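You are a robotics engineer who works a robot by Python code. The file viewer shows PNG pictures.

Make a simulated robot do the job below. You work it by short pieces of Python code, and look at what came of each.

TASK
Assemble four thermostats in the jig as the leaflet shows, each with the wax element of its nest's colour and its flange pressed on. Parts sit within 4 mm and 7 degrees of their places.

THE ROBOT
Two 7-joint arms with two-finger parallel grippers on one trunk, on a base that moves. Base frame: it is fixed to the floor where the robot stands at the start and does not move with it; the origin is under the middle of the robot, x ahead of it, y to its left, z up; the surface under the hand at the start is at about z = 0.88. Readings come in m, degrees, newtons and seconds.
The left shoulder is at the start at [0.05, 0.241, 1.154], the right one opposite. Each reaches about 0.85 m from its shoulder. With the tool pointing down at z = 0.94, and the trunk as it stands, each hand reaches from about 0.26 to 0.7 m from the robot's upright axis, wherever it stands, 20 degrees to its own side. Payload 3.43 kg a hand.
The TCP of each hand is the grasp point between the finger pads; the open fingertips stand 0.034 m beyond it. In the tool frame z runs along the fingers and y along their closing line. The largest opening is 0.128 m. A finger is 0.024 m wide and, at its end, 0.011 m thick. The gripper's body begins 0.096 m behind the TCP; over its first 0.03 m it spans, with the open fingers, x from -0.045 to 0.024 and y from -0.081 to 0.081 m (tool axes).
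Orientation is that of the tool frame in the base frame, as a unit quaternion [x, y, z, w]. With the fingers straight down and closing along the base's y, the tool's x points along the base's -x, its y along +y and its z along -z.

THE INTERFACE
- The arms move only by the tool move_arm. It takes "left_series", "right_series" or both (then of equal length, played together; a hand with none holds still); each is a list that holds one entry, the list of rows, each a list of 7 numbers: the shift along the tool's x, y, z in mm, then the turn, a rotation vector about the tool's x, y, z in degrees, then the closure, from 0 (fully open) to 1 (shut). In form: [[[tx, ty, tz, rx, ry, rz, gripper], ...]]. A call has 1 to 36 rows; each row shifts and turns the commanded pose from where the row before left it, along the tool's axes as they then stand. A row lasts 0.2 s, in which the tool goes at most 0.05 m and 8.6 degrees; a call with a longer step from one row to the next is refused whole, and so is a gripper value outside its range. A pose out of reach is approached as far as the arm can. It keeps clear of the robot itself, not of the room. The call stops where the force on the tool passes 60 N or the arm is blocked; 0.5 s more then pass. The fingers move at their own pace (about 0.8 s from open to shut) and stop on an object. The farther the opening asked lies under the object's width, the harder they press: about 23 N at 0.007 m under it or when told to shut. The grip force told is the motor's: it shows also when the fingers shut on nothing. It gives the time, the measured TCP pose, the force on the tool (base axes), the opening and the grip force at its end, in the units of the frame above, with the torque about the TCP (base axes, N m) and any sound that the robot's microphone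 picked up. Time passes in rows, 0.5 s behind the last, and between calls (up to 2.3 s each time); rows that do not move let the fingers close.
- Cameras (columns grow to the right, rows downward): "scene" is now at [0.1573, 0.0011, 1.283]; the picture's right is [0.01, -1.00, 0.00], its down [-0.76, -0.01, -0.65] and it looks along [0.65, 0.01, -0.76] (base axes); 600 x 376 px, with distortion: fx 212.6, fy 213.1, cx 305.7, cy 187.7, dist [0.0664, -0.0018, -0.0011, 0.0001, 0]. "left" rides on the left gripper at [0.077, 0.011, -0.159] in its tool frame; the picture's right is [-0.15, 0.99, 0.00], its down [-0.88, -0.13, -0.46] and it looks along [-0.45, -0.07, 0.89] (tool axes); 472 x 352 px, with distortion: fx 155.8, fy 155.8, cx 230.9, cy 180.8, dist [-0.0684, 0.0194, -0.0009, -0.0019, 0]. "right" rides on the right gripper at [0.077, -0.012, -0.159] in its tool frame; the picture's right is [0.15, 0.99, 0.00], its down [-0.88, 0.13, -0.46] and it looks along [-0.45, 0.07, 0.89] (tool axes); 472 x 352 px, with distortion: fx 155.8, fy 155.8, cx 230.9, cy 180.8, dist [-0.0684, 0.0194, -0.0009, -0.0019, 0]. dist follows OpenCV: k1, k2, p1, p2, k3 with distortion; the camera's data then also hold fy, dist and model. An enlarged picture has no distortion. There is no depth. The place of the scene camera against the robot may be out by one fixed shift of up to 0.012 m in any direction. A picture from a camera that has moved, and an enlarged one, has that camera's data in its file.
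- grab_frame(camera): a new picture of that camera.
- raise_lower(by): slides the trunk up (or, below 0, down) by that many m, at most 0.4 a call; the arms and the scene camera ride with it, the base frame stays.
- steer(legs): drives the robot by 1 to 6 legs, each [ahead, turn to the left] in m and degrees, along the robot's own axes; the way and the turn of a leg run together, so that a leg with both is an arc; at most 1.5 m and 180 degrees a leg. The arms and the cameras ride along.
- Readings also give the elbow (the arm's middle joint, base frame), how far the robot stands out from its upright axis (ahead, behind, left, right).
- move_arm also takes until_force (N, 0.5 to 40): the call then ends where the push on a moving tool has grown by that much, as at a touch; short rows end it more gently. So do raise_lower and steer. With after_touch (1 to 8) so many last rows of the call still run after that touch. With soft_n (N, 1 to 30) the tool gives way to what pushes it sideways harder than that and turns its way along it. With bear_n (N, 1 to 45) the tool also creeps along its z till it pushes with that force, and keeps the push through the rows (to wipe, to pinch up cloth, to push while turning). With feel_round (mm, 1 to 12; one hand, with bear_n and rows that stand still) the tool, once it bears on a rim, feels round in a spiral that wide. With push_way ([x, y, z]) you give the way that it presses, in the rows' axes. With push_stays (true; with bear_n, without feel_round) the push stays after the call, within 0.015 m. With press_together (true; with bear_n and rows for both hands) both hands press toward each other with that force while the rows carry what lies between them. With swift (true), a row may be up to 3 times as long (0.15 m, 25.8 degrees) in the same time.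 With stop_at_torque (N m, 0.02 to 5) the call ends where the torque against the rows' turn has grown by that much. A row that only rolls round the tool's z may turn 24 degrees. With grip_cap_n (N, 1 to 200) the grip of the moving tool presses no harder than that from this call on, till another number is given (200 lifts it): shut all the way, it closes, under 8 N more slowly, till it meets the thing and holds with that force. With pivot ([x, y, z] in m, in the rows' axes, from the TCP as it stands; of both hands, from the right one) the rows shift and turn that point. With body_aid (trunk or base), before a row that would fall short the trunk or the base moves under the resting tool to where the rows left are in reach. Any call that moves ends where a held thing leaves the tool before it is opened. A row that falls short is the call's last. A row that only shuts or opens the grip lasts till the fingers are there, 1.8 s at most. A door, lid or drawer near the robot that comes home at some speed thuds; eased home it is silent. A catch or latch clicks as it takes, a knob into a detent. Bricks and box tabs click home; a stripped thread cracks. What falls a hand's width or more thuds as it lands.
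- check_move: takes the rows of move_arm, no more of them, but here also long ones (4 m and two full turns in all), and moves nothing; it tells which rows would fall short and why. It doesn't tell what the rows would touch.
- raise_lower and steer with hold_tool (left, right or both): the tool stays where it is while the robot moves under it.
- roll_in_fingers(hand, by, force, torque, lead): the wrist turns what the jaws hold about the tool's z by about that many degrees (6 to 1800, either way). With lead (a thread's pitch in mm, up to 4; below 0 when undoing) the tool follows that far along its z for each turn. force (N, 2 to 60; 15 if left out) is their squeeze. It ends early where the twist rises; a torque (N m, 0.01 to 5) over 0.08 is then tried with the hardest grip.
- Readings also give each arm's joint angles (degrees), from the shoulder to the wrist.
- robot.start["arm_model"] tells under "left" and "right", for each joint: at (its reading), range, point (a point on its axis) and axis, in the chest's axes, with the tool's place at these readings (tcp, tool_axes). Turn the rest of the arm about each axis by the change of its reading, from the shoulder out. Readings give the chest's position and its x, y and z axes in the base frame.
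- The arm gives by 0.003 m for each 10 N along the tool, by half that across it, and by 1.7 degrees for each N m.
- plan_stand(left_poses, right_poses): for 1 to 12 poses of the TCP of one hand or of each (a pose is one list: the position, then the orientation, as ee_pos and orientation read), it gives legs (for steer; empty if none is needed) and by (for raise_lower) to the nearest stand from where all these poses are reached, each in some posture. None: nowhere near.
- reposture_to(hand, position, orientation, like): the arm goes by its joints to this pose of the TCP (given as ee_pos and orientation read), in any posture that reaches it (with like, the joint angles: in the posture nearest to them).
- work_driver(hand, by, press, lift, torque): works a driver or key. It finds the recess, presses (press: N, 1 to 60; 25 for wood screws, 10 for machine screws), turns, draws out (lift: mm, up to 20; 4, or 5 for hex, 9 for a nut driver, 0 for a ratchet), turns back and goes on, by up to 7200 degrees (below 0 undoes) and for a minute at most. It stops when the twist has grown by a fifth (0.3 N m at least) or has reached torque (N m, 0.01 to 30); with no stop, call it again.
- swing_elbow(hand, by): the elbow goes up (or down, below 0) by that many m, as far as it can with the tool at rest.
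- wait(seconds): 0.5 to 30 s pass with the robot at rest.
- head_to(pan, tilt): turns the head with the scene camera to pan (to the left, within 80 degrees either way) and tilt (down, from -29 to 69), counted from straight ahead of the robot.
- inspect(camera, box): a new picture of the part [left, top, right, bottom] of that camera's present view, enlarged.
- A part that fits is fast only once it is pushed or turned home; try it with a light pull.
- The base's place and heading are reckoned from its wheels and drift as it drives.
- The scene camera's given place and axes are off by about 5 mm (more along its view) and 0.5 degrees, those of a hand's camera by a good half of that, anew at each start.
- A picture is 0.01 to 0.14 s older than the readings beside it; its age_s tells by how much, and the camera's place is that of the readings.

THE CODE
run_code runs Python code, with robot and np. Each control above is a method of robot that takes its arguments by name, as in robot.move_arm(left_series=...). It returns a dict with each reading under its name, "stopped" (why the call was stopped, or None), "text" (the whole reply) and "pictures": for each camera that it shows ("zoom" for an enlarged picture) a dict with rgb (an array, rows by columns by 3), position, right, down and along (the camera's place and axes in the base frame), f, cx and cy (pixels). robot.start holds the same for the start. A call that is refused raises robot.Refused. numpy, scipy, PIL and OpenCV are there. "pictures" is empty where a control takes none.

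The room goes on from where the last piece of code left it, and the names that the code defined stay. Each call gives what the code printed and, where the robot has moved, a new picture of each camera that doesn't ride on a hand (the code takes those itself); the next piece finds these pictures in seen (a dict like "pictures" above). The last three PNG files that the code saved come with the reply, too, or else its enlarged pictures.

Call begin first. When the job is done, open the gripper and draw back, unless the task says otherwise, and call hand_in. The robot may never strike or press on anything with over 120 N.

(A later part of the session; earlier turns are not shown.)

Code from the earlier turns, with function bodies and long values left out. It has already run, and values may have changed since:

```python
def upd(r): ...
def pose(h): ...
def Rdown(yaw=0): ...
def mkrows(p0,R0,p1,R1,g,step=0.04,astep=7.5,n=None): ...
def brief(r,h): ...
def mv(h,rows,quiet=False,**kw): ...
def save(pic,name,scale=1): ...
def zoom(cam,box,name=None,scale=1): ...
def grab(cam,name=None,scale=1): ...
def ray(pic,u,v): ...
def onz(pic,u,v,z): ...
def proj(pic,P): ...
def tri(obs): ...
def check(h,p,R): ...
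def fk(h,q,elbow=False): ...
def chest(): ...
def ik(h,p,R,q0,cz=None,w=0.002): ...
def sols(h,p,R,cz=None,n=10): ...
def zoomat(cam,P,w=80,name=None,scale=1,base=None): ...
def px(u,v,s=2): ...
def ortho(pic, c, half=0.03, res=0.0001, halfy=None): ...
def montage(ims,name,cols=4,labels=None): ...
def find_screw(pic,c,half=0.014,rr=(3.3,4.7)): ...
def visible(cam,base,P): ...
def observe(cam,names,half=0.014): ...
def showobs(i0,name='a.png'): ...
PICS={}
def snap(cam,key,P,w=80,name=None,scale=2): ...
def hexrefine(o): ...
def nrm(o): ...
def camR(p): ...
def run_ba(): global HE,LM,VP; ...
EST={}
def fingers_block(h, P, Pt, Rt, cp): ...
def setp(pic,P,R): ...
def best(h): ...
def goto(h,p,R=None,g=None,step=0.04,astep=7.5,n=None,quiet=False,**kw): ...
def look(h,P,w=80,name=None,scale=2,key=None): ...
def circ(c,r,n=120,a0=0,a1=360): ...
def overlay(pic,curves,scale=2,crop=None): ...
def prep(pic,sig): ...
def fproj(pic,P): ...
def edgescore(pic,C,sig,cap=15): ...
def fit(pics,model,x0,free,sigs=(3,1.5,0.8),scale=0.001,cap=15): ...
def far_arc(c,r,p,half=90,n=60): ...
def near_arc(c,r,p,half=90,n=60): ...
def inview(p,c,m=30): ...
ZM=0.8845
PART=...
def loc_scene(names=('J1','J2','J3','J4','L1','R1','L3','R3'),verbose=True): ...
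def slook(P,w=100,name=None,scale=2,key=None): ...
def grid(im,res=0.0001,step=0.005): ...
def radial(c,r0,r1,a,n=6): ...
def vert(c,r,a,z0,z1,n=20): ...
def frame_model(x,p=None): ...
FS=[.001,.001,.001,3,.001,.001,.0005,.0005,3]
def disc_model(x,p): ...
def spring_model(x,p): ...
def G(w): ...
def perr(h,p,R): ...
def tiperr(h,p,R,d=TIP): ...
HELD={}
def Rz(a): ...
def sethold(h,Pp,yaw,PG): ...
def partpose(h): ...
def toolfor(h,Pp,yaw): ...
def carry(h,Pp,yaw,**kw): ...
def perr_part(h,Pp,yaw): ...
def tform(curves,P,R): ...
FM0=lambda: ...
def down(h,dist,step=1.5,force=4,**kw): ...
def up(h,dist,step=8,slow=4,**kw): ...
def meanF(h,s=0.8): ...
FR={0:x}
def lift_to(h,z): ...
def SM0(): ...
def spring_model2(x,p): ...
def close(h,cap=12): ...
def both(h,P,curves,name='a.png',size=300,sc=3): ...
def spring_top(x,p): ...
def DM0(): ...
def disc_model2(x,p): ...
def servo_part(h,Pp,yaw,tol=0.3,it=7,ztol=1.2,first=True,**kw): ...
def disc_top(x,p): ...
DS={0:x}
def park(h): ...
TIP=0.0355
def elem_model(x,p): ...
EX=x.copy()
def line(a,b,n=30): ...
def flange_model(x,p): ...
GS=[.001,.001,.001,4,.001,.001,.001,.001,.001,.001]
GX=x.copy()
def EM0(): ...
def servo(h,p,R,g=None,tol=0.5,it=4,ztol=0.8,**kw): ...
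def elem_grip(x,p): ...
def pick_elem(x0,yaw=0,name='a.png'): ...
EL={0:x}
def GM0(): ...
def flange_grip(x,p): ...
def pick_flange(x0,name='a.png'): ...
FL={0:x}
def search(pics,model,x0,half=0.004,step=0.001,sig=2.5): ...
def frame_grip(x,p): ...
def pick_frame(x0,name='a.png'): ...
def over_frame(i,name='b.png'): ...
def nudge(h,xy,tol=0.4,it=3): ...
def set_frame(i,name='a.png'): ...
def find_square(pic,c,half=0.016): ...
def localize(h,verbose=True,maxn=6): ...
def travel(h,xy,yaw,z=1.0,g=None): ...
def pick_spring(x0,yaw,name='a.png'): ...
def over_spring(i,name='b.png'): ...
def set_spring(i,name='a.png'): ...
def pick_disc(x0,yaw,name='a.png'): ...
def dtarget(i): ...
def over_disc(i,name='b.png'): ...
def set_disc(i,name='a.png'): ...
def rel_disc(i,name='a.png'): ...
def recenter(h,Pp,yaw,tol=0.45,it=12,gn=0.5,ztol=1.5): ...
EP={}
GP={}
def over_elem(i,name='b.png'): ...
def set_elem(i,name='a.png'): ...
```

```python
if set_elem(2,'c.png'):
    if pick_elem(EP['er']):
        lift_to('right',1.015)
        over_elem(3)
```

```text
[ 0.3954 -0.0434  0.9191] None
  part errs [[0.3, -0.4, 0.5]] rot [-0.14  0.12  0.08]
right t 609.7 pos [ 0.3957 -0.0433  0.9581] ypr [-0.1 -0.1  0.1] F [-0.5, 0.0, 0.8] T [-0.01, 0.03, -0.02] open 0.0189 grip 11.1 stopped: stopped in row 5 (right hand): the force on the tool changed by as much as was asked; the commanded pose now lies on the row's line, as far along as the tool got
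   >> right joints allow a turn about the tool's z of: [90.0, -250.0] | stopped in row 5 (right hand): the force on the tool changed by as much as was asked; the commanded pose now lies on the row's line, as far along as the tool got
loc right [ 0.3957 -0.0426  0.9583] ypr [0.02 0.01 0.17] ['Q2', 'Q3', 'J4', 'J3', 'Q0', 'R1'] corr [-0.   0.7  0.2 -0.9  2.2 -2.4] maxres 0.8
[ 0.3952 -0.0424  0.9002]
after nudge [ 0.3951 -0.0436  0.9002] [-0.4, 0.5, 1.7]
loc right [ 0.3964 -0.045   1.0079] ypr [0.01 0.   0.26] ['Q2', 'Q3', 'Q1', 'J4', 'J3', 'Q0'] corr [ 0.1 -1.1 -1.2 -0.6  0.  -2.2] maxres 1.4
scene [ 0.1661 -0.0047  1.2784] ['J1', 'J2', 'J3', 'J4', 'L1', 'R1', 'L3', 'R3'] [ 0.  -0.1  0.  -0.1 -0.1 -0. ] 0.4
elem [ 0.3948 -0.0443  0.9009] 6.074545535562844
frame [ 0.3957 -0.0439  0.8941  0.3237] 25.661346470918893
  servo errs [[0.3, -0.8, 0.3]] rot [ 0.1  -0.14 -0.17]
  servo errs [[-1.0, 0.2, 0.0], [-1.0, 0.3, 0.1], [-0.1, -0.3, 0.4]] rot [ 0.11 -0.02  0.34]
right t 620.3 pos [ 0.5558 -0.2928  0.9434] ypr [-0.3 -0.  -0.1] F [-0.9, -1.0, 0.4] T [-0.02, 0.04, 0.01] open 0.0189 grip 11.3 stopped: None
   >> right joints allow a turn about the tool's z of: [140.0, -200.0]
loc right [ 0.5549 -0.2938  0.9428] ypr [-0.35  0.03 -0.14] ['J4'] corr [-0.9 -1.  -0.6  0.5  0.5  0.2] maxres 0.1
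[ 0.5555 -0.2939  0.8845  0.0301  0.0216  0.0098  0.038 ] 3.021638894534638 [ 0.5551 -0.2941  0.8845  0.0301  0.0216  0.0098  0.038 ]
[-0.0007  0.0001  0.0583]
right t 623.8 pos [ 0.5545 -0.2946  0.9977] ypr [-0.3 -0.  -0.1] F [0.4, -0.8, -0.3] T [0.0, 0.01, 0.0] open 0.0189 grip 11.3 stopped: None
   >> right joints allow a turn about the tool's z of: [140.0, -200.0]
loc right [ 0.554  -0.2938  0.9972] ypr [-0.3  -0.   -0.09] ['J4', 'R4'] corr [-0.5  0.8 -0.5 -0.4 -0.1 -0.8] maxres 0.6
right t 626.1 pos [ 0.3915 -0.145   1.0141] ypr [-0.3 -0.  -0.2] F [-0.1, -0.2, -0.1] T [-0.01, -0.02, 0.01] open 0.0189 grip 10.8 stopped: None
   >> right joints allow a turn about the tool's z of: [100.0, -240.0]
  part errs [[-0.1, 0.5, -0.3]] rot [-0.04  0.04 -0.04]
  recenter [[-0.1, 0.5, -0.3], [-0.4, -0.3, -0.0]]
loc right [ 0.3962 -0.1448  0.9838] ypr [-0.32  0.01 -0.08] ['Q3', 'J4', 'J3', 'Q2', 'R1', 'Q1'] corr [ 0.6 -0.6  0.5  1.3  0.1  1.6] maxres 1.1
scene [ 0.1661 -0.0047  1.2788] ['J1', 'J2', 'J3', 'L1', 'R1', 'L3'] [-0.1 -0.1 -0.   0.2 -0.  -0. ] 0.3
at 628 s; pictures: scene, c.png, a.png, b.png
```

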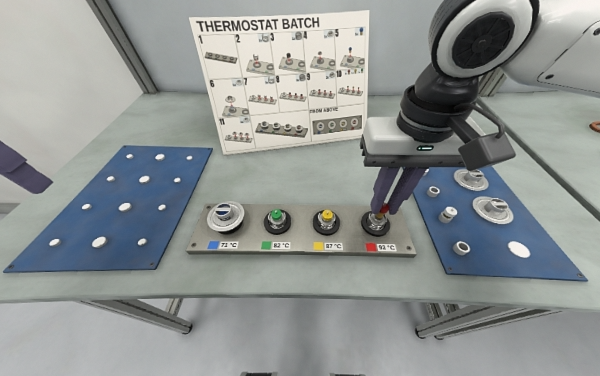

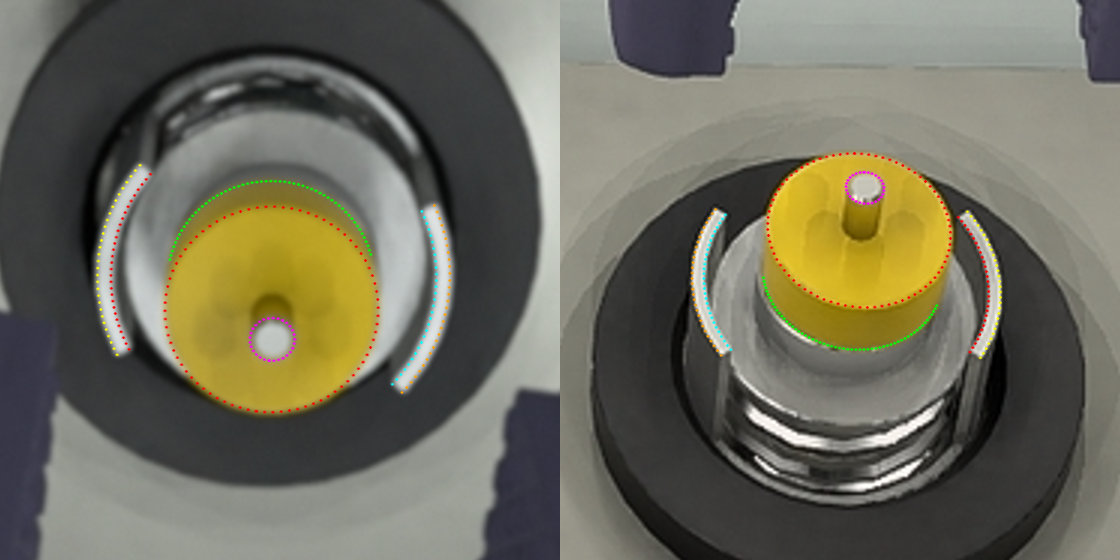

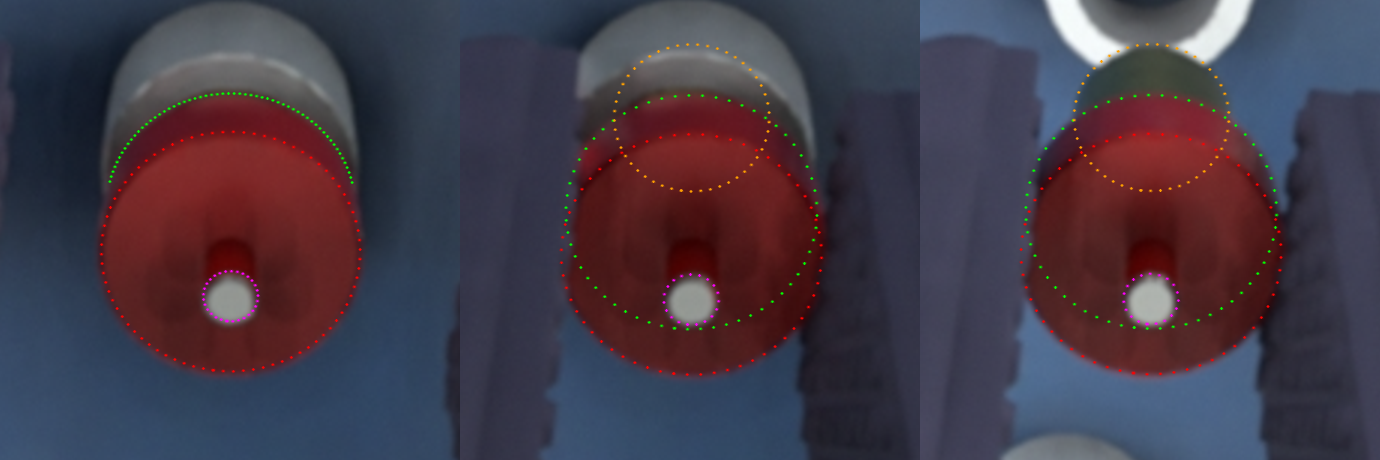

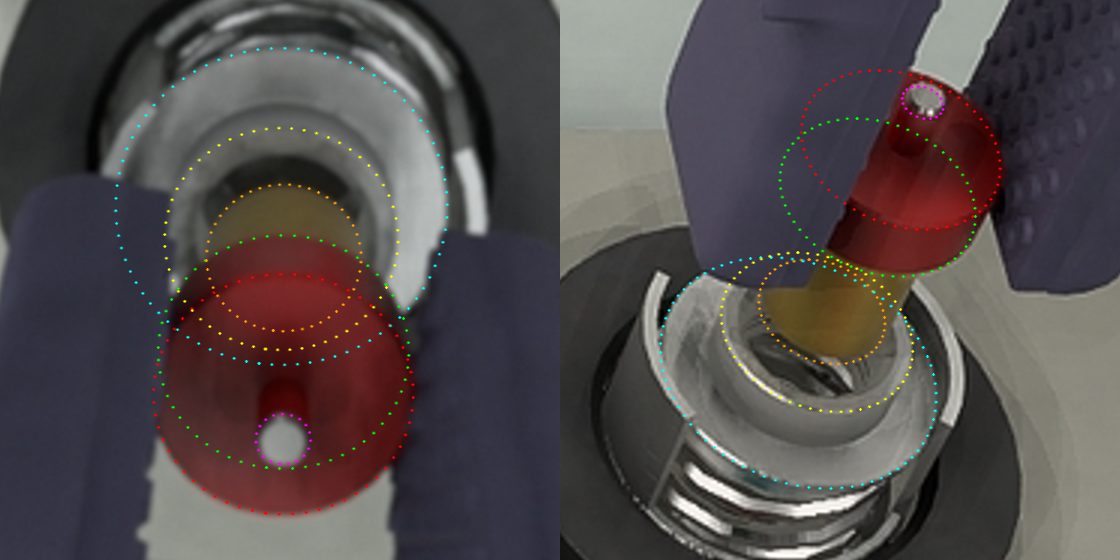

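```python
def flange_grip(x,p):
    cx,cy,z0,yaw,hp,rp,ht,rt,ri,bw=x
    return [near_arc([cx,cy,z0+hp],rp,p,55),far_arc([cx,cy,z0+hp],rp,p,22)]+flange_model(x,p)[2:]
def pick_flange(x0,name='a.png'):
    h='right';c=x0[:2];yaw=x0[3]
    travel(h,c,yaw,1.01,G(0.043))
    servo(h,[c[0],c[1],0.96],Rdown(yaw),tol=1.2,it=1,ztol=3)
    r=servo(h,[c[0],c[1],x0[2]+0.0074+TIP],Rdown(yaw),tol=0.6,ztol=0.8,until_force=3)
    if r['stopped']: return False
    z=look(h,[c[0],c[1],0.9],80)
    x1,s=fit([z],flange_grip,x0,[0,1,3],sigs=(2,1),scale=GS);print('open',x1[:4],s)
    i0=overlay(z,flange_model(x1,z),2,([c[0],c[1],.895],300))
    close(h,15);PG=best(h)
    z=look(h,[c[0],c[1],0.9],80)
    x,s=fit([z],flange_grip,x1,[0,1],sigs=(2,1),scale=GS);print(x[:4],s,x0[:4])
    sethold(h,x[:3],x[3],PG);print(HELD[h][0])
    i1=overlay(z,tform(GM0(),*partpose(h)),2,(partpose(h)[0]+[0,0,.01],300))
    up(h,85,step=10,slow=10,until_force=8)
    z=look(h,best(h)[0]+[0,0,-0.03],80)
    i2=overlay(z,tform(GM0(),*partpose(h)),2,(partpose(h)[0]+[0,0,.01],300))
    montage([i0,i1,i2],name,3);return True
if set_elem(3,'c.png'): pick_flange(GP['g2'])
```

```text
[ 0.3987 -0.1447  0.9167] None
  part errs [[0.2, -0.1, -0.8]] rot [-0.03 -0.02 -0.04]
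right t 632.5 pos [ 0.3948 -0.1432  0.9587] ypr [-0.2  0.   0. ] F [0.5, 0.2, 0.0] T [-0.04, 0.0, -0.02] open 0.0189 grip 10.7 stopped: stopped in row 5 (right hand): the force on the tool changed by as much as was asked; the commanded pose now lies on the row's line, as far along as the tool got
   >> right joints allow a turn about the tool's z of: [90.0, -240.0] | stopped in row 5 (right hand): the force on the tool changed by as much as was asked; the commanded pose now lies on the row's line, as far along as the tool got
loc right [ 0.3956 -0.1446  0.9579] ypr [-0.32  0.06 -0.11] ['Q3', 'J4', 'J3', 'Q2', 'R1', 'Q1'] corr [ 0.8 -1.4 -0.8  2.   1.1  1.7] maxres 0.7
[ 0.3963 -0.1446  0.8996]
after nudge [ 0.3963 -0.1446  0.8996] [0.5, 0.2, 0.0]
loc right [ 0.3951 -0.1439  1.0076] ypr [-0.3  -0.07 -0.11] ['Q3', 'J3', 'Q2', 'R1', 'Q1', 'Q0'] corr [ 0.  -0.8 -0.9  2.  -1.2  1.2] maxres 0.9
scene [ 0.1661 -0.0047  1.2788] ['J1', 'J2', 'J3', 'J4', 'L1', 'R1', 'L3'] [-0.  -0.1 -0.   0.1  0.  -0. ] 0.3
elem [ 0.396  -0.1446  0.9008] 6.754885648202018
frame [ 0.3961 -0.1441  0.8943 -0.7905] 22.522744237500987
  servo errs [[-2.2, -0.0, 1.4], [0.2, 0.2, -0.1]] rot [ 0.08  0.   -0.23]
  servo errs [[0.6, -0.4, 1.0], [0.7, -0.4, 0.1], [-0.2, 0.8, 0.1], [-0.3, -0.2, -0.1]] rot [ 0.06 -0.12 -0.33]
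open [ 0.4441 -0.399   0.8845  1.6804] 6.116983080627911
right t 643.7 pos [ 0.4422 -0.3973  0.9266] ypr [ 0.2  0.  -0.1] F [0.2, 0.5, -0.8] T [-0.02, -0.03, 0.0] open 0.0289 grip 13.6 stopped: None
   >> right joints allow a turn about the tool's z of: [140.0, -200.0]
loc right [ 0.4436 -0.3991  0.9274] ypr [ 0.33  0.12 -0.07] ['R2', 'R1', 'J4', 'J3', 'Q3'] corr [ 1.4 -1.8  0.8 -0.8  2.1 -1.7] maxres 1.7
[ 0.4441 -0.399   0.8845  1.6804] 6.0158997561264185 [ 0.4432 -0.3995  0.8845  0.0076]
[-0.0006  0.0001  0.0429]
right t 648.2 pos [ 0.4412 -0.3976  1.011 ] ypr [ 0.2  0.  -0.1] F [0.0, 0.9, -0.2] T [0.0, 0.0, 0.01] open 0.0289 grip 14.0 stopped: None
   >> right joints allow a turn about the tool's z of: [140.0, -200.0]
loc right [ 0.4419 -0.3987  1.0116] ypr [ 0.23 -0.02 -0.08] ['R2', 'R1', 'J4', 'J3', 'Q3', 'Q2'] corr [ 0.7 -1.1  0.6 -0.6 -0.3  0.1] maxres 1.1
at 648 s; pictures: scene, c.png, a.png
```

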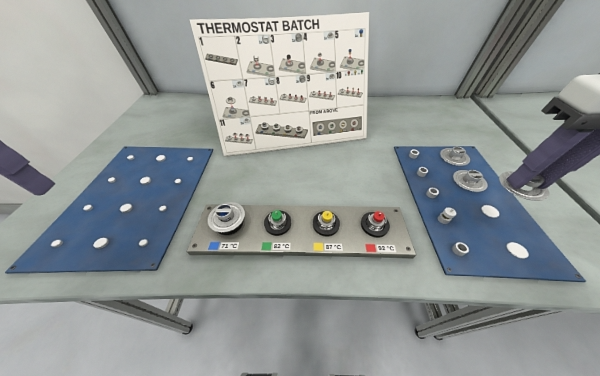

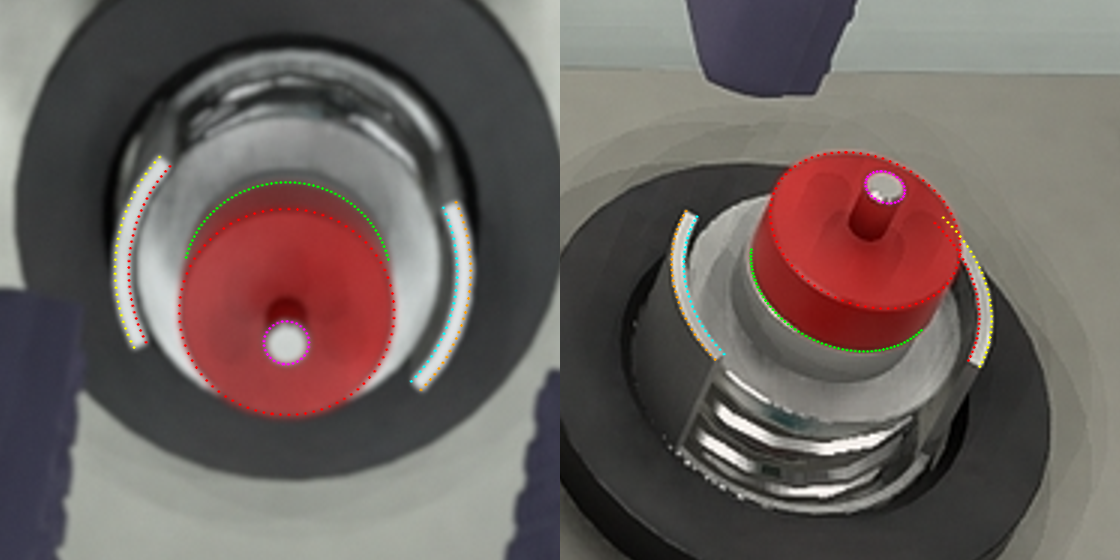

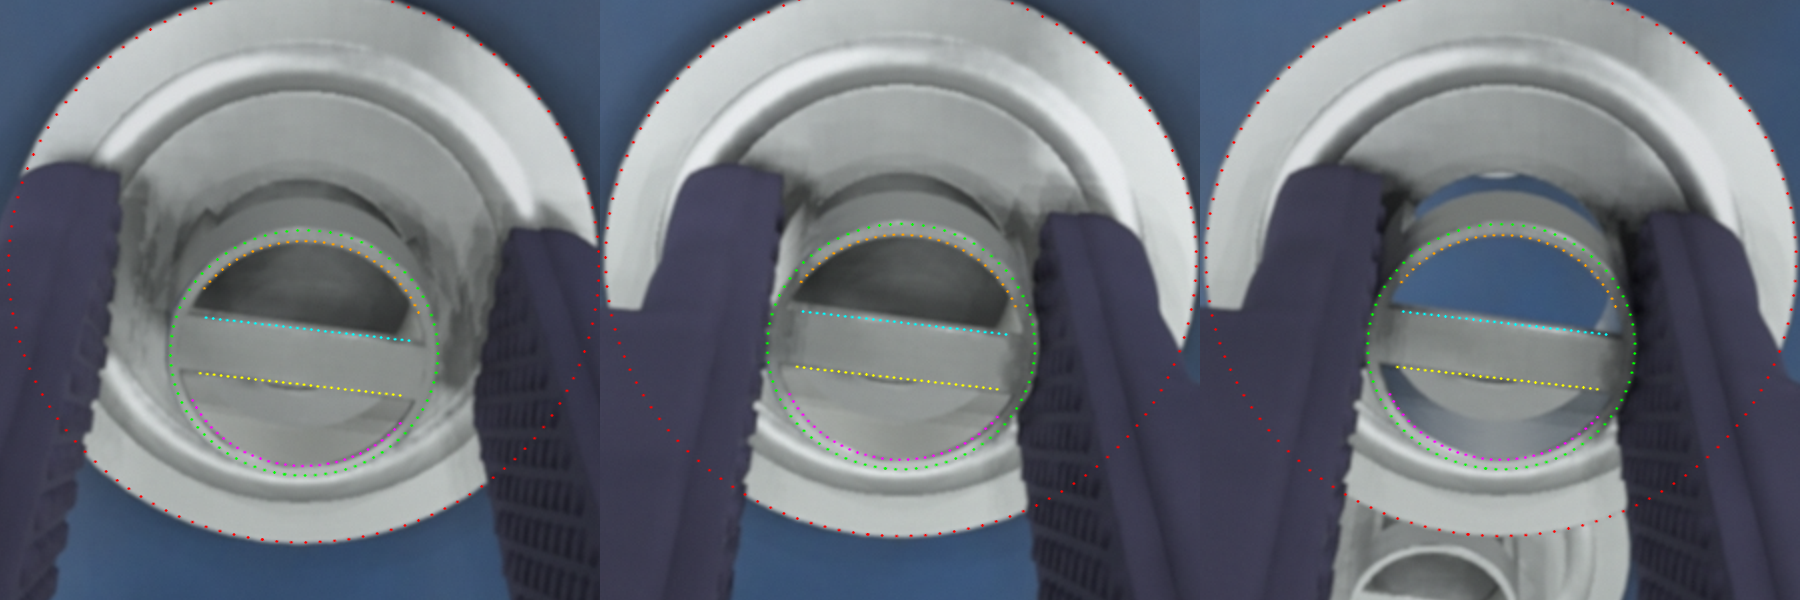

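```python
def refit_flange():
    Pp,Rp=partpose('right');yaw=Rp.as_euler('ZYX',degrees=True)[0]
    z=look('right',Pp+[0,0,.01],80);z2=slook(Pp+[0,0,.01],100)
    x,s=fit([z,z2],flange_grip,[Pp[0],Pp[1],Pp[2],yaw]+list(GX[4:]),[0,1,2,3],sigs=(1.5,.8),scale=GS)
    print('  refit',((x[:3]-Pp)*1000).round(2),round(x[3]-yaw,2),s)
    if np.linalg.norm(x[:3]-Pp)<0.002:
        P,R=best('right');HELD['right']=(R.inv().apply(x[:3]-P),R.inv()*Rz(x[3]-yaw)*Rp)
def over_flange(i,name='b.png'):
    F=FR[i];E=EL[i];yaw=F[3]*0.5
    carry('right',[F[0],F[1],0.968],yaw)
    r=servo_part('right',[E[0],E[1],0.944],yaw,tol=0.8,it=2,until_force=3)
    if r['stopped']: return False
    refit_flange()
    T=0.5*(F[:2]+E[:2])
    r=servo_part('right',[T[0],T[1],0.934],yaw,tol=0.6,it=3,until_force=3)
    if r['stopped']: return False
    r=servo_part('right',[F[0],F[1],0.9220],yaw,tol=0.4,it=2,until_force=3)
    if r['stopped']: return False
    ok=recenter('right',[F[0],F[1],0.9220],yaw,tol=0.4);localize('right')
    both('right',[F[0],F[1],.93],tform(GM0(),*partpose('right'))+elem_model(E,EST['right']['base'])[:1],name,size=330,sc=2);return ok
HELD['right']=(HELD['right'][0],HELD['right'][1]*Rz(-1.6))
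over_flange(1)
```

```text
right t 651.2 pos [0.396  0.0555 1.0106] ypr [0.2 0.  0. ] F [-0.1, -0.9, -0.6] T [0.0, -0.01, -0.02] open 0.0289 grip 13.7 stopped: None
   >> right joints allow a turn about the tool's z of: [90.0, -250.0]
  part errs [[-0.6, -0.1, 0.4]] rot [0.03 0.07 0.12]
scene [ 0.1661 -0.0046  1.2786] ['J1', 'J2', 'J3', 'J4', 'L1', 'R1', 'R3'] [-0.1 -0.   0.  -0.   0.2 -0.1] 0.7
  refit [-0.43 -0.25  0.93] 0.35 11.553014652181968
  part errs [[-0.2, 0.2, 1.0]] rot [-0.02  0.1  -0.22]
  part errs [[0.5, -0.6, -1.3], [-0.3, 0.2, -1.1]] rot [-0.02  0.1   0.27]
  recenter [[-0.3, 0.2, -1.1]]
loc right [0.3956 0.0552 0.9651] ypr [-0.32  0.02 -0.05] ['Q1', 'Q2', 'Q0', 'J2', 'J1', 'Q3'] corr [ 0.5  1.2 -0.2 -1.1  2.3 -0.4] maxres 0.8
scene [ 0.1662 -0.0047  1.2785] ['J1', 'J2', 'J3', 'J4', 'L1', 'R1', 'R3'] [-0.   0.   0.1 -0.1  0.  -0.1] 0.6
at 655 s; pictures: scene, b.png
```

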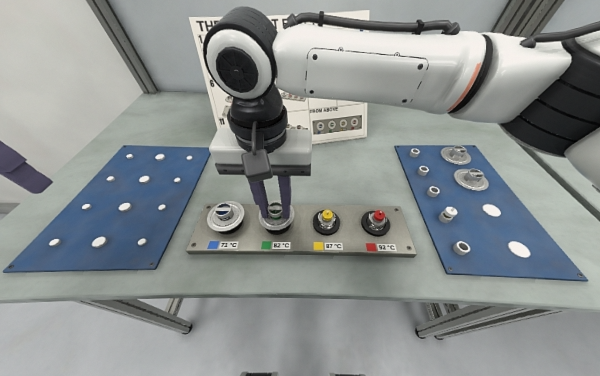

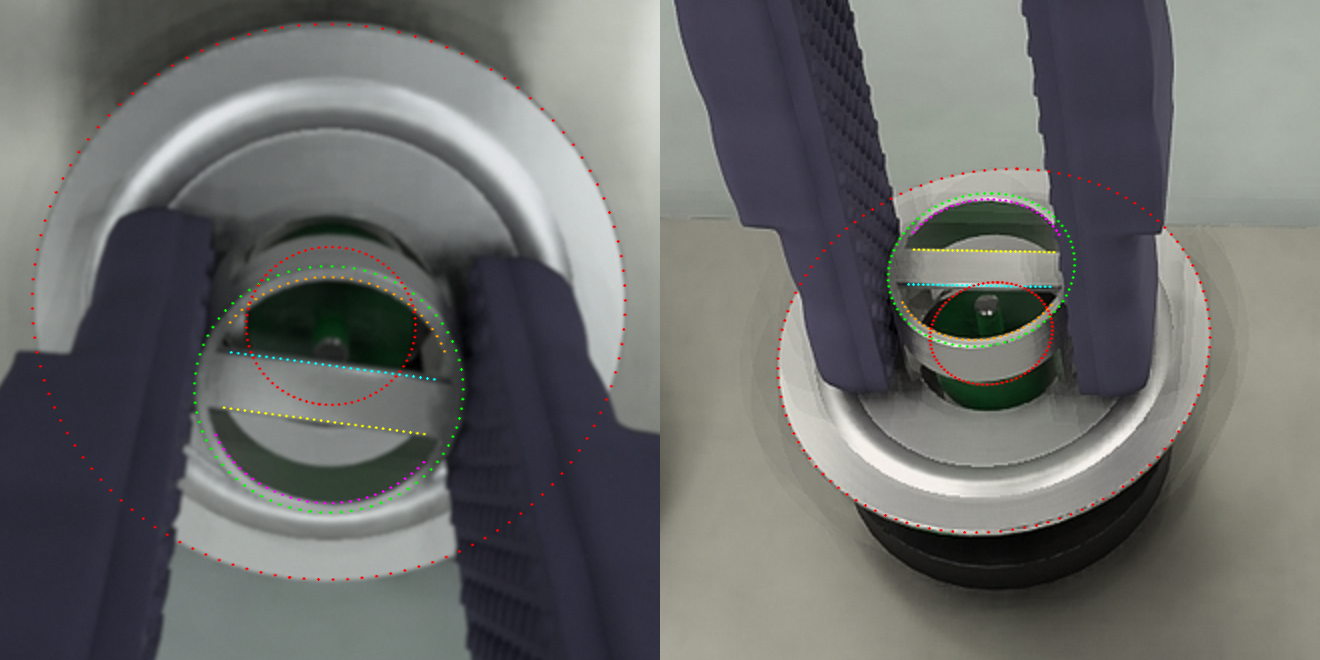

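```python
r=down('right',11,step=1.0,force=3)
localize('right');print(partpose('right')[0])
F=FR[1]
both('right',[F[0],F[1],.925],tform(GM0(),*partpose('right'))+elem_model(EL[1],EST['right']['base'])[:1],size=330,sc=2);
```

```text
right t 657.3 pos [0.3951 0.0556 0.9593] ypr [-0.3 -0.1  0. ] F [-0.5, 0.4, 0.6] T [0.04, 0.03, 0.01] open 0.0289 grip 13.3 stopped: stopped in row 10 (right hand): the force on the tool changed by as much as was asked; the commanded pose now lies on the row's line, as far along as the tool got
   >> right joints allow a turn about the tool's z of: [80.0, -250.0] | heard: snap | stopped in row 10 (right hand): the force on the tool changed by as much as was asked; the commanded pose now lies on the row's line, as far along as the tool got
loc right [0.3957 0.055  0.9594] ypr [-0.32  0.08 -0.04] ['Q1', 'Q2', 'Q0', 'J2', 'J1', 'Q3'] corr [ 0.6 -0.6  0.1  0.8  3.3 -0.4] maxres 1.0
[0.3958 0.0548 0.9174]
scene [ 0.166  -0.0047  1.2784] ['J1', 'J2', 'J3', 'J4', 'L1', 'R1', 'L3', 'R3'] [-0.  -0.1 -0.   0.  -0.   0.1] 0.7
at 657 s; pictures: scene, a.png
```

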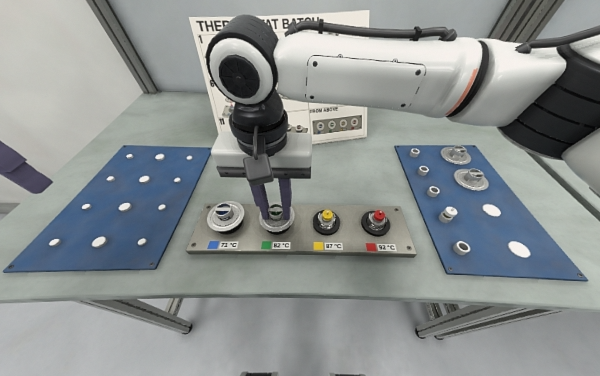

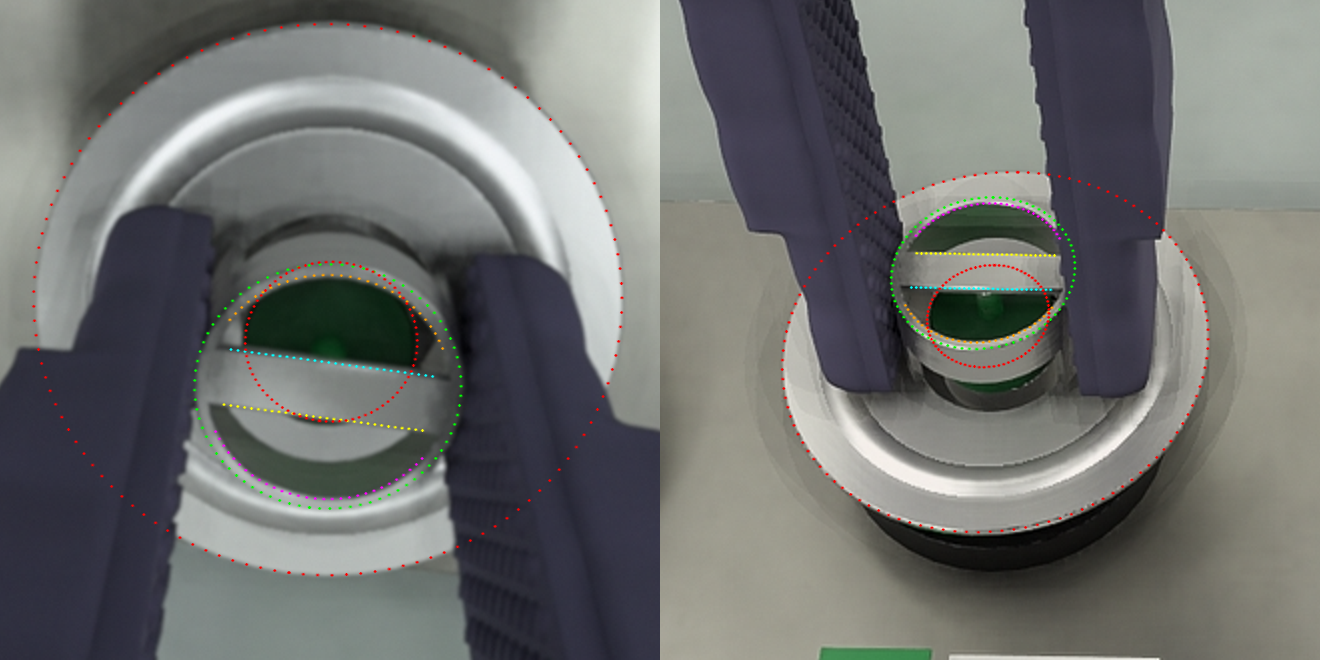

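```python
def finish_flange(i,name='a.png'):
    F=FR[i];E=EL[i];c0=np.array([F[0],F[1],.927]);ring=[circ([E[0],E[1],E[2]+EX[3]],EX[5],40)]
    r=down('right',6.3,step=0.7,force=13);localize('right',False);z0=partpose('right')[0][2];print('pressed',partpose('right')[0])
    zA=look('right',c0,80);zB=slook(c0,100)
    for k in range(10):
        r=mv('right',[[0,0,-1,0,0,0,1]]*(3 if k==0 else 1)+[[0,0,0,0,0,0,1]],quiet=True)
        if 'heard' in r['text']: brief(r,'right')
        localize('right',False)
        if partpose('right')[0][2]-z0>0.0025 or r['right_force'][2]<-4: break
    meanF('right',1.0);localize('right',False);print('pulled',partpose('right')[0])
    zC=look('right',c0,80);zD=slook(c0,100)
    ims=[overlay(p,ring,3,(c0,230)) for p in (zA,zB,zC,zD)]
    r=down('right',7,step=0.8,force=3.5);localize('right',False);print('down',partpose('right')[0])
    if not r['stopped']: montage(ims,name,4);print('no touch');return False
    mv('right',[[0,0,0,0,0,0,G(0.042)]],quiet=True)
    up('right',58,quiet=True)
    z=look('right',c0,80);z2=slook(c0,100)
    x,s=fit([z,z2],flange_model,[F[0],F[1],.9168,0]+list(GX[4:]),[0,1,2,3],sigs=(1.5,.8),scale=GS);print('flange',x[:4],s);FL[i]=x
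    ims+=[overlay(p,flange_model(x,p),1,(c0,230)) for p in (z,z2)]
    montage(ims,name,4);return True
finish_flange(1)
```

```text
right t 659.4 pos [0.3947 0.0548 0.9591] ypr [-0.3 -0.2  0.2] F [-0.6, 1.2, 11.8] T [0.01, 0.0, -0.03] open 0.0293 grip 13.9 stopped: None
   >> right joints allow a turn about the tool's z of: [80.0, -250.0]
pressed [0.3959 0.0548 0.917 ]
scene [ 0.1653 -0.0047  1.2787] ['J1', 'J2', 'J3', 'J4', 'L1', 'R1', 'L3', 'R3'] [-0.  -0.1 -0.   0.  -0.1  0. ] 0.4
['right_force: [-0.3, 0.7, -1.6]', 'right_mean force: [-0.05, 0.87, -1.07]']
pulled [0.396  0.0548 0.9201]
scene [ 0.1662 -0.0047  1.2785] ['J1', 'J2', 'J3', 'J4', 'L1', 'R1', 'L3', 'R3'] [-0.  -0.2  0.   0.  -0.1  0.1] 0.5
right t 666.2 pos [0.3956 0.0555 0.9576] ypr [-0.3  0.   0. ] F [0.5, 1.4, 1.1] T [0.07, -0.01, 0.03] open 0.0288 grip 14.0 stopped: stopped in row 8 (right hand): the force on the tool changed by as much as was asked; the commanded pose now lies on the row's line, as far along as the tool got
   >> right joints allow a turn about the tool's z of: [80.0, -250.0] | stopped in row 8 (right hand): the force on the tool changed by as much as was asked; the commanded pose now lies on the row's line, as far along as the tool got
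down [0.396  0.0548 0.9167]
loc right [0.3959 0.0547 1.0176] ypr [-0.29  0.52 -0.01] ['Q1', 'Q2', 'Q0', 'J2', 'J1', 'Q3'] corr [-0.4 -0.1 -0.3  0.1  1.1 -0.9] maxres 1.5
scene [ 0.1661 -0.0047  1.2785] ['J1', 'J2', 'J3', 'J4', 'L1', 'R1', 'L3', 'R3'] [-0.1 -0.2  0.   0.  -0.1  0.1] 0.5
flange [ 0.3962  0.0551  0.9167 -0.2207] 15.31127159904581
at 669 s; pictures: scene, a.png
```

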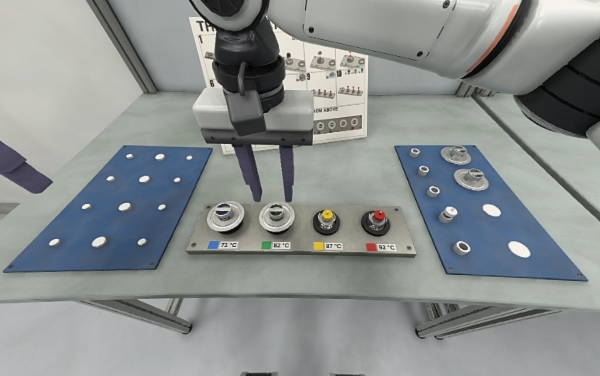

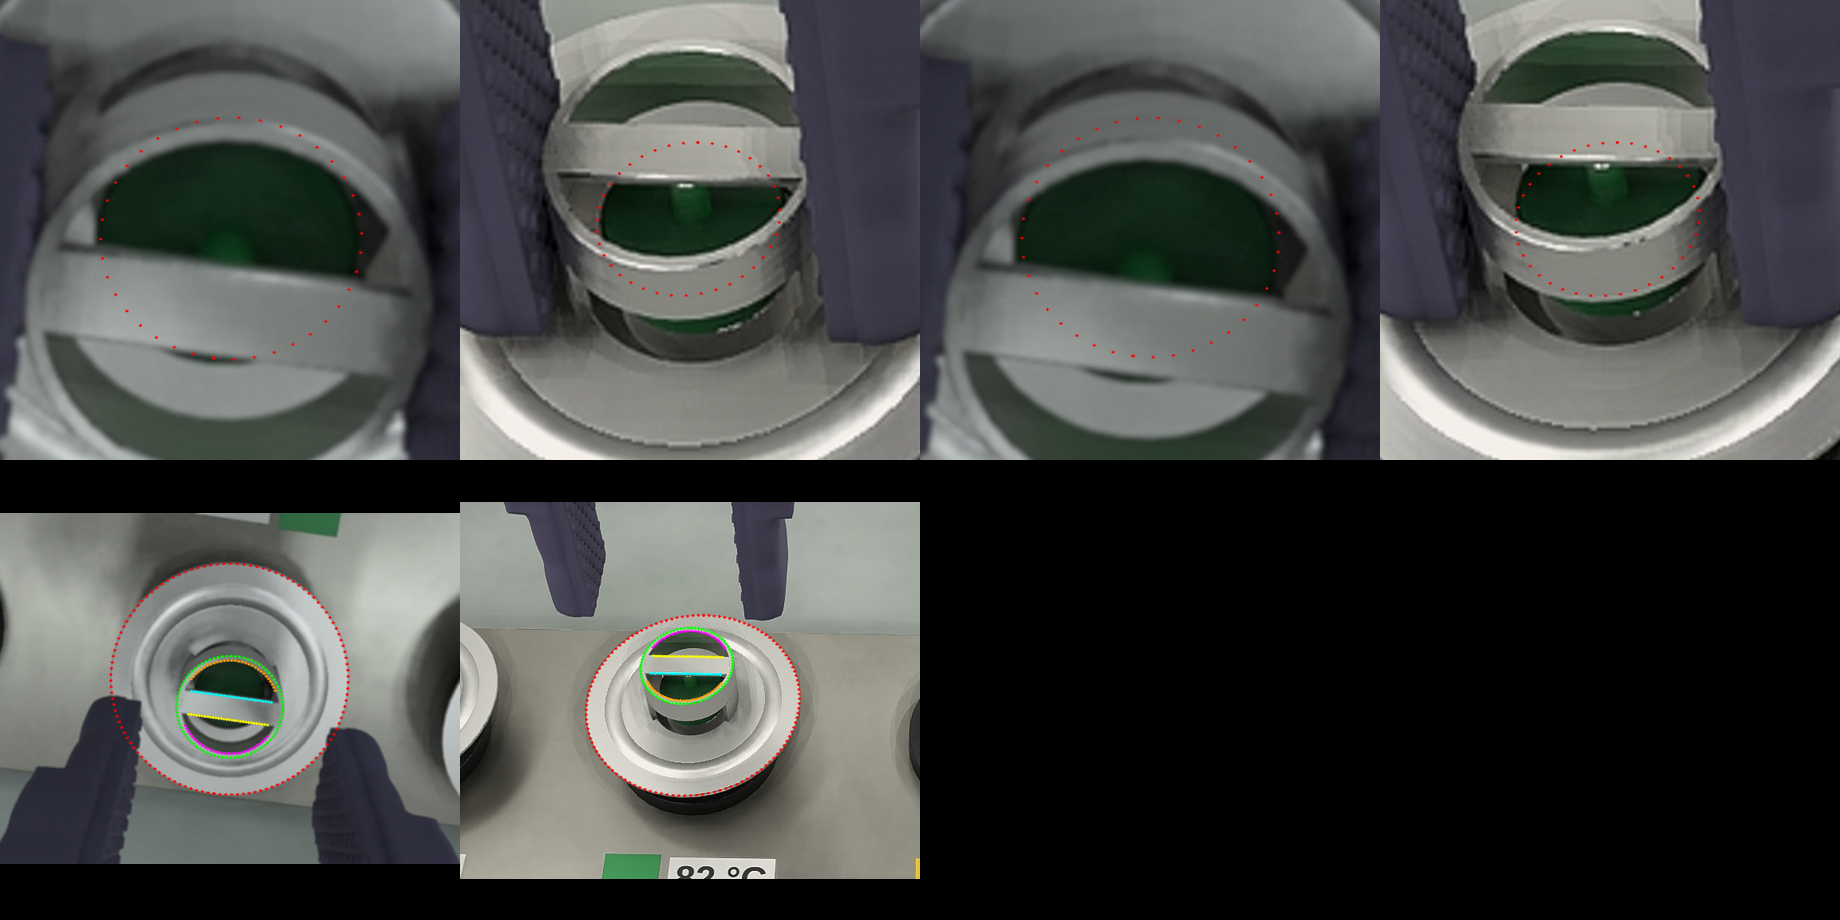

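```python
if pick_flange(GP['g3']): print(over_flange(2))
```

```text
servo errs [[-1.8, 1.5, 0.7], [-0.2, -0.2, -0.2]] rot [0.21 0.1  0.2 ]
  servo errs [[0.1, -0.6, -0.7]] rot [0.28 0.09 0.26]
open [ 0.5304 -0.3967  0.8845 -1.5127] 7.202720847698934
right t 677.3 pos [ 0.5296 -0.3966  0.9287] ypr [-2.2  0.   0. ] F [0.6, -0.2, 1.8] T [0.0, -0.01, -0.01] open 0.0286 grip 14.1 stopped: None
   >> right joints allow a turn about the tool's z of: [150.0, -190.0]
loc right [ 0.53   -0.3966  0.9283] ypr [-2.16 -0.14 -0.21] ['J4'] corr [ 0.4  0.  -0.4  3.7 -2.5 -0.2] maxres 0.2
[ 0.5306 -0.3966  0.8845 -1.5127] 6.677309416404618 [ 0.5302 -0.3973  0.8845 -1.9137]
[-0.0005  0.0002  0.0438]
right t 681.7 pos [ 0.5294 -0.3941  1.0152] ypr [-2.2  0.   0. ] F [0.0, 0.7, -0.4] T [0.03, -0.01, -0.01] open 0.0286 grip 14.6 stopped: None
   >> right joints allow a turn about the tool's z of: [150.0, -190.0]
loc right [ 0.5302 -0.3958  1.0143] ypr [-2.09 -0.07 -0.09] ['J4', 'J3', 'Q3'] corr [ 0.8 -1.7 -0.9  1.6 -1.3 -1.5] maxres 1.0
right t 684.2 pos [ 0.3962 -0.043   1.0127] ypr [-0.2 -0.3  0.1] F [0.5, -0.7, -1.3] T [0.0, 0.01, 0.01] open 0.0286 grip 14.5 stopped: None
   >> right joints allow a turn about the tool's z of: [90.0, -250.0]
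  part errs [[1.3, 1.9, 0.4], [0.3, -0.3, 0.5]] rot [ 0.26 -0.3  -0.21]
scene [ 0.1662 -0.0048  1.284 ] ['J1', 'J2', 'J3', 'J4', 'L1', 'R1', 'L3', 'R3'] [ 0.  -0.3  0.  -0.  -0.2  0.1] 0.4
  refit [-0.63 -0.08  1.66] -0.64 11.362442201146377
  part errs [[1.3, 0.3, 0.3], [0.3, 0.1, 0.2]] rot [-0.25  0.24  0.45]
  part errs [[0.3, 0.3, 0.1], [-0.6, 0.4, 0.3], [0.1, -0.5, -0.0]] rot [ 0.2  -0.14 -0.11]
  recenter [[0.1, -0.5, -0.0], [0.3, -0.1, -0.2]]
loc right [ 0.3956 -0.0435  0.9644] ypr [ 0.2   0.16 -0.43] ['Q2', 'Q3', 'J4', 'J3', 'Q0', 'R1'] corr [-0.1  0.6  0.4 -0.5  0.7  0.5] maxres 0.7
scene [ 0.1662 -0.0049  1.284 ] ['J1', 'J2', 'J3', 'J4', 'L1', 'R1', 'L3', 'R3'] [-0.  -0.3  0.  -0.1 -0.3 -0. ] 0.4
True
at 690 s; pictures: scene, a.png, b.png
```

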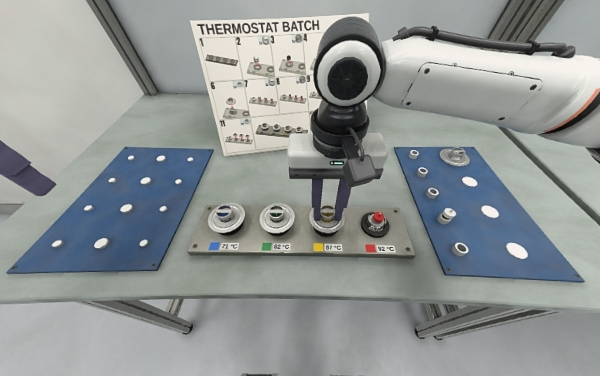

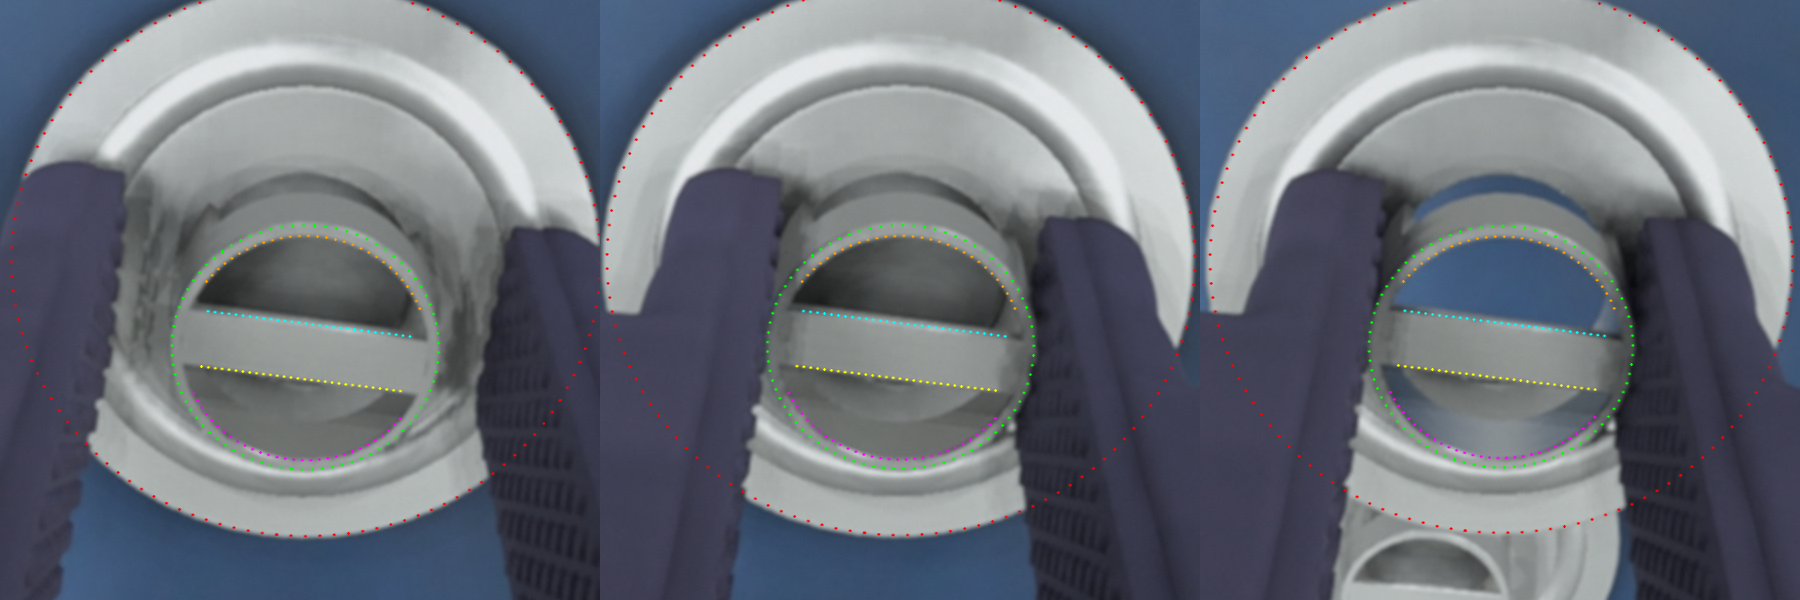

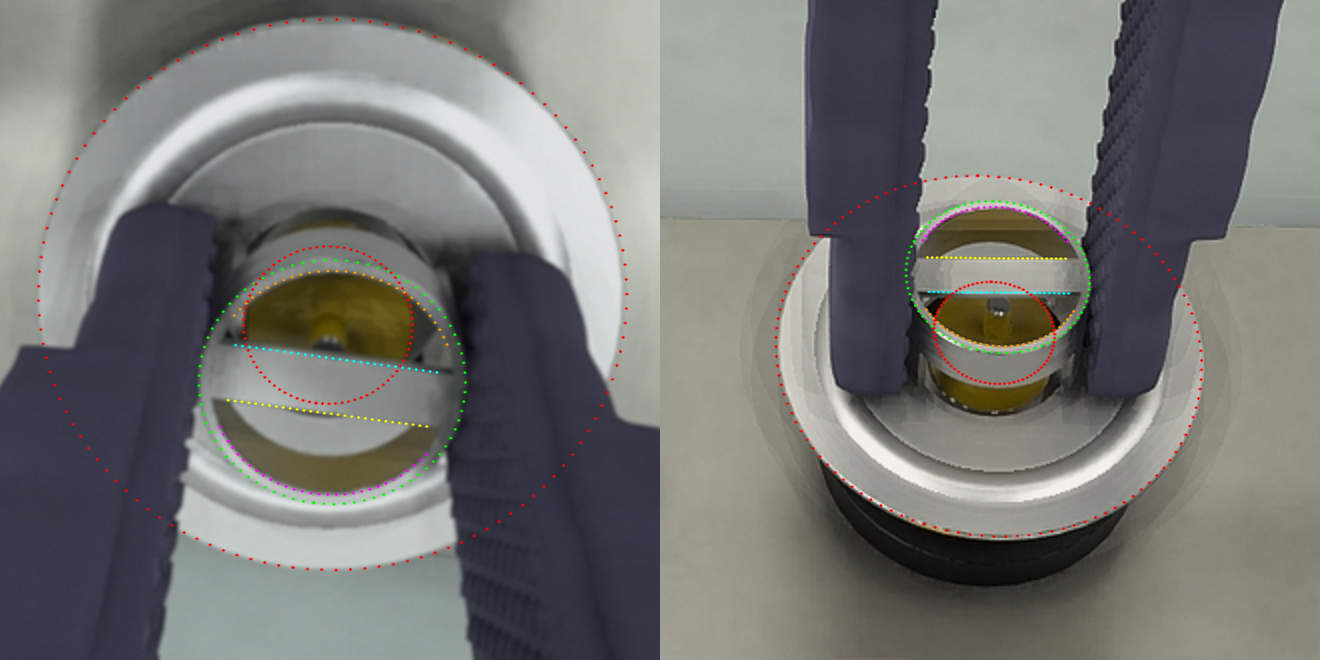

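```python
def press_flange(i):
    r=down('right',11,step=1.0,force=3)
    localize('right');P=partpose('right')[0];print(P)
    if 'snap' in r['text'] and abs(P[2]-0.9169)<0.0012: return finish_flange(i)
    F=FR[i]
    both('right',[F[0],F[1],.925],tform(GM0(),*partpose('right'))+elem_model(EL[i],EST['right']['base'])[:1],size=330,sc=2);print('check');return False
press_flange(2)
```

```text
right t 692.1 pos [ 0.3949 -0.0433  0.9607] ypr [ 0.2  0.1 -0.5] F [-0.5, -0.1, -0.1] T [0.04, 0.02, 0.01] open 0.0286 grip 13.7 stopped: stopped in row 8 (right hand): the force on the tool changed by as much as was asked; the commanded pose now lies on the row's line, as far along as the tool got
   >> right joints allow a turn about the tool's z of: [90.0, -250.0] | heard: snap | stopped in row 8 (right hand): the force on the tool changed by as much as was asked; the commanded pose now lies on the row's line, as far along as the tool got
loc right [ 0.3954 -0.0433  0.9601] ypr [ 0.19  0.06 -0.43] ['Q2', 'Q3', 'Q1', 'J4', 'J3', 'Q0'] corr [ 0.5  0.  -0.6 -0.5 -1.   0.7] maxres 1.1
[ 0.3952 -0.0435  0.9179]
right t 694.0 pos [ 0.3947 -0.0437  0.9603] ypr [ 0.2 -0.1 -0.3] F [-0.7, -2.4, 11.2] T [0.0, 0.04, -0.01] open 0.0286 grip 13.7 stopped: None
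   >> right joints allow a turn about the tool's z of: [80.0, -250.0]
pressed [ 0.3952 -0.0439  0.9175]
scene [ 0.1654 -0.005   1.2842] ['J1', 'J2', 'J3', 'J4', 'L1', 'R1', 'L3', 'R3'] [-0.  -0.3  0.1 -0.1 -0.4  0. ] 0.5
['right_force: [0.2, -0.6, -0.5]', 'right_mean force: [0.27, -0.47, -0.51]']
pulled [ 0.3957 -0.0433  0.9211]
scene [ 0.1662 -0.0049  1.284 ] ['J1', 'J2', 'J3', 'J4', 'L1', 'R1', 'L3', 'R3'] [ 0.  -0.2  0.  -0.1 -0.3  0. ] 0.4
right t 702.0 pos [ 0.3955 -0.0422  0.9596] ypr [ 0.2  0.1 -0.5] F [0.6, 0.4, 0.4] T [0.0, 0.0, 0.02] open 0.0286 grip 13.8 stopped: stopped in row 9 (right hand): the force on the tool changed by as much as was asked; the commanded pose now lies on the row's line, as far along as the tool got
   >> right joints allow a turn about the tool's z of: [90.0, -250.0] | stopped in row 9 (right hand): the force on the tool changed by as much as was asked; the commanded pose now lies on the row's line, as far along as the tool got
down [ 0.3955 -0.0435  0.9176]
loc right [ 0.3962 -0.0431  1.0174] ypr [ 0.17  0.1  -0.43] ['Q2', 'Q3', 'J4', 'J3', 'Q0', 'R1'] corr [-0.2 -0.  -0.5 -0.5 -0.2  1.1] maxres 1.1
scene [ 0.166  -0.0048  1.2851] ['J1', 'J2', 'J3', 'J4', 'L1', 'R1', 'L3', 'R3'] [-0.1 -0.1  0.   0.1 -0.2 -0.1] 0.5
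flange [ 0.3958 -0.0437  0.917   0.4022] 15.139945884010375
at 705 s; pictures: scene, a.png
```

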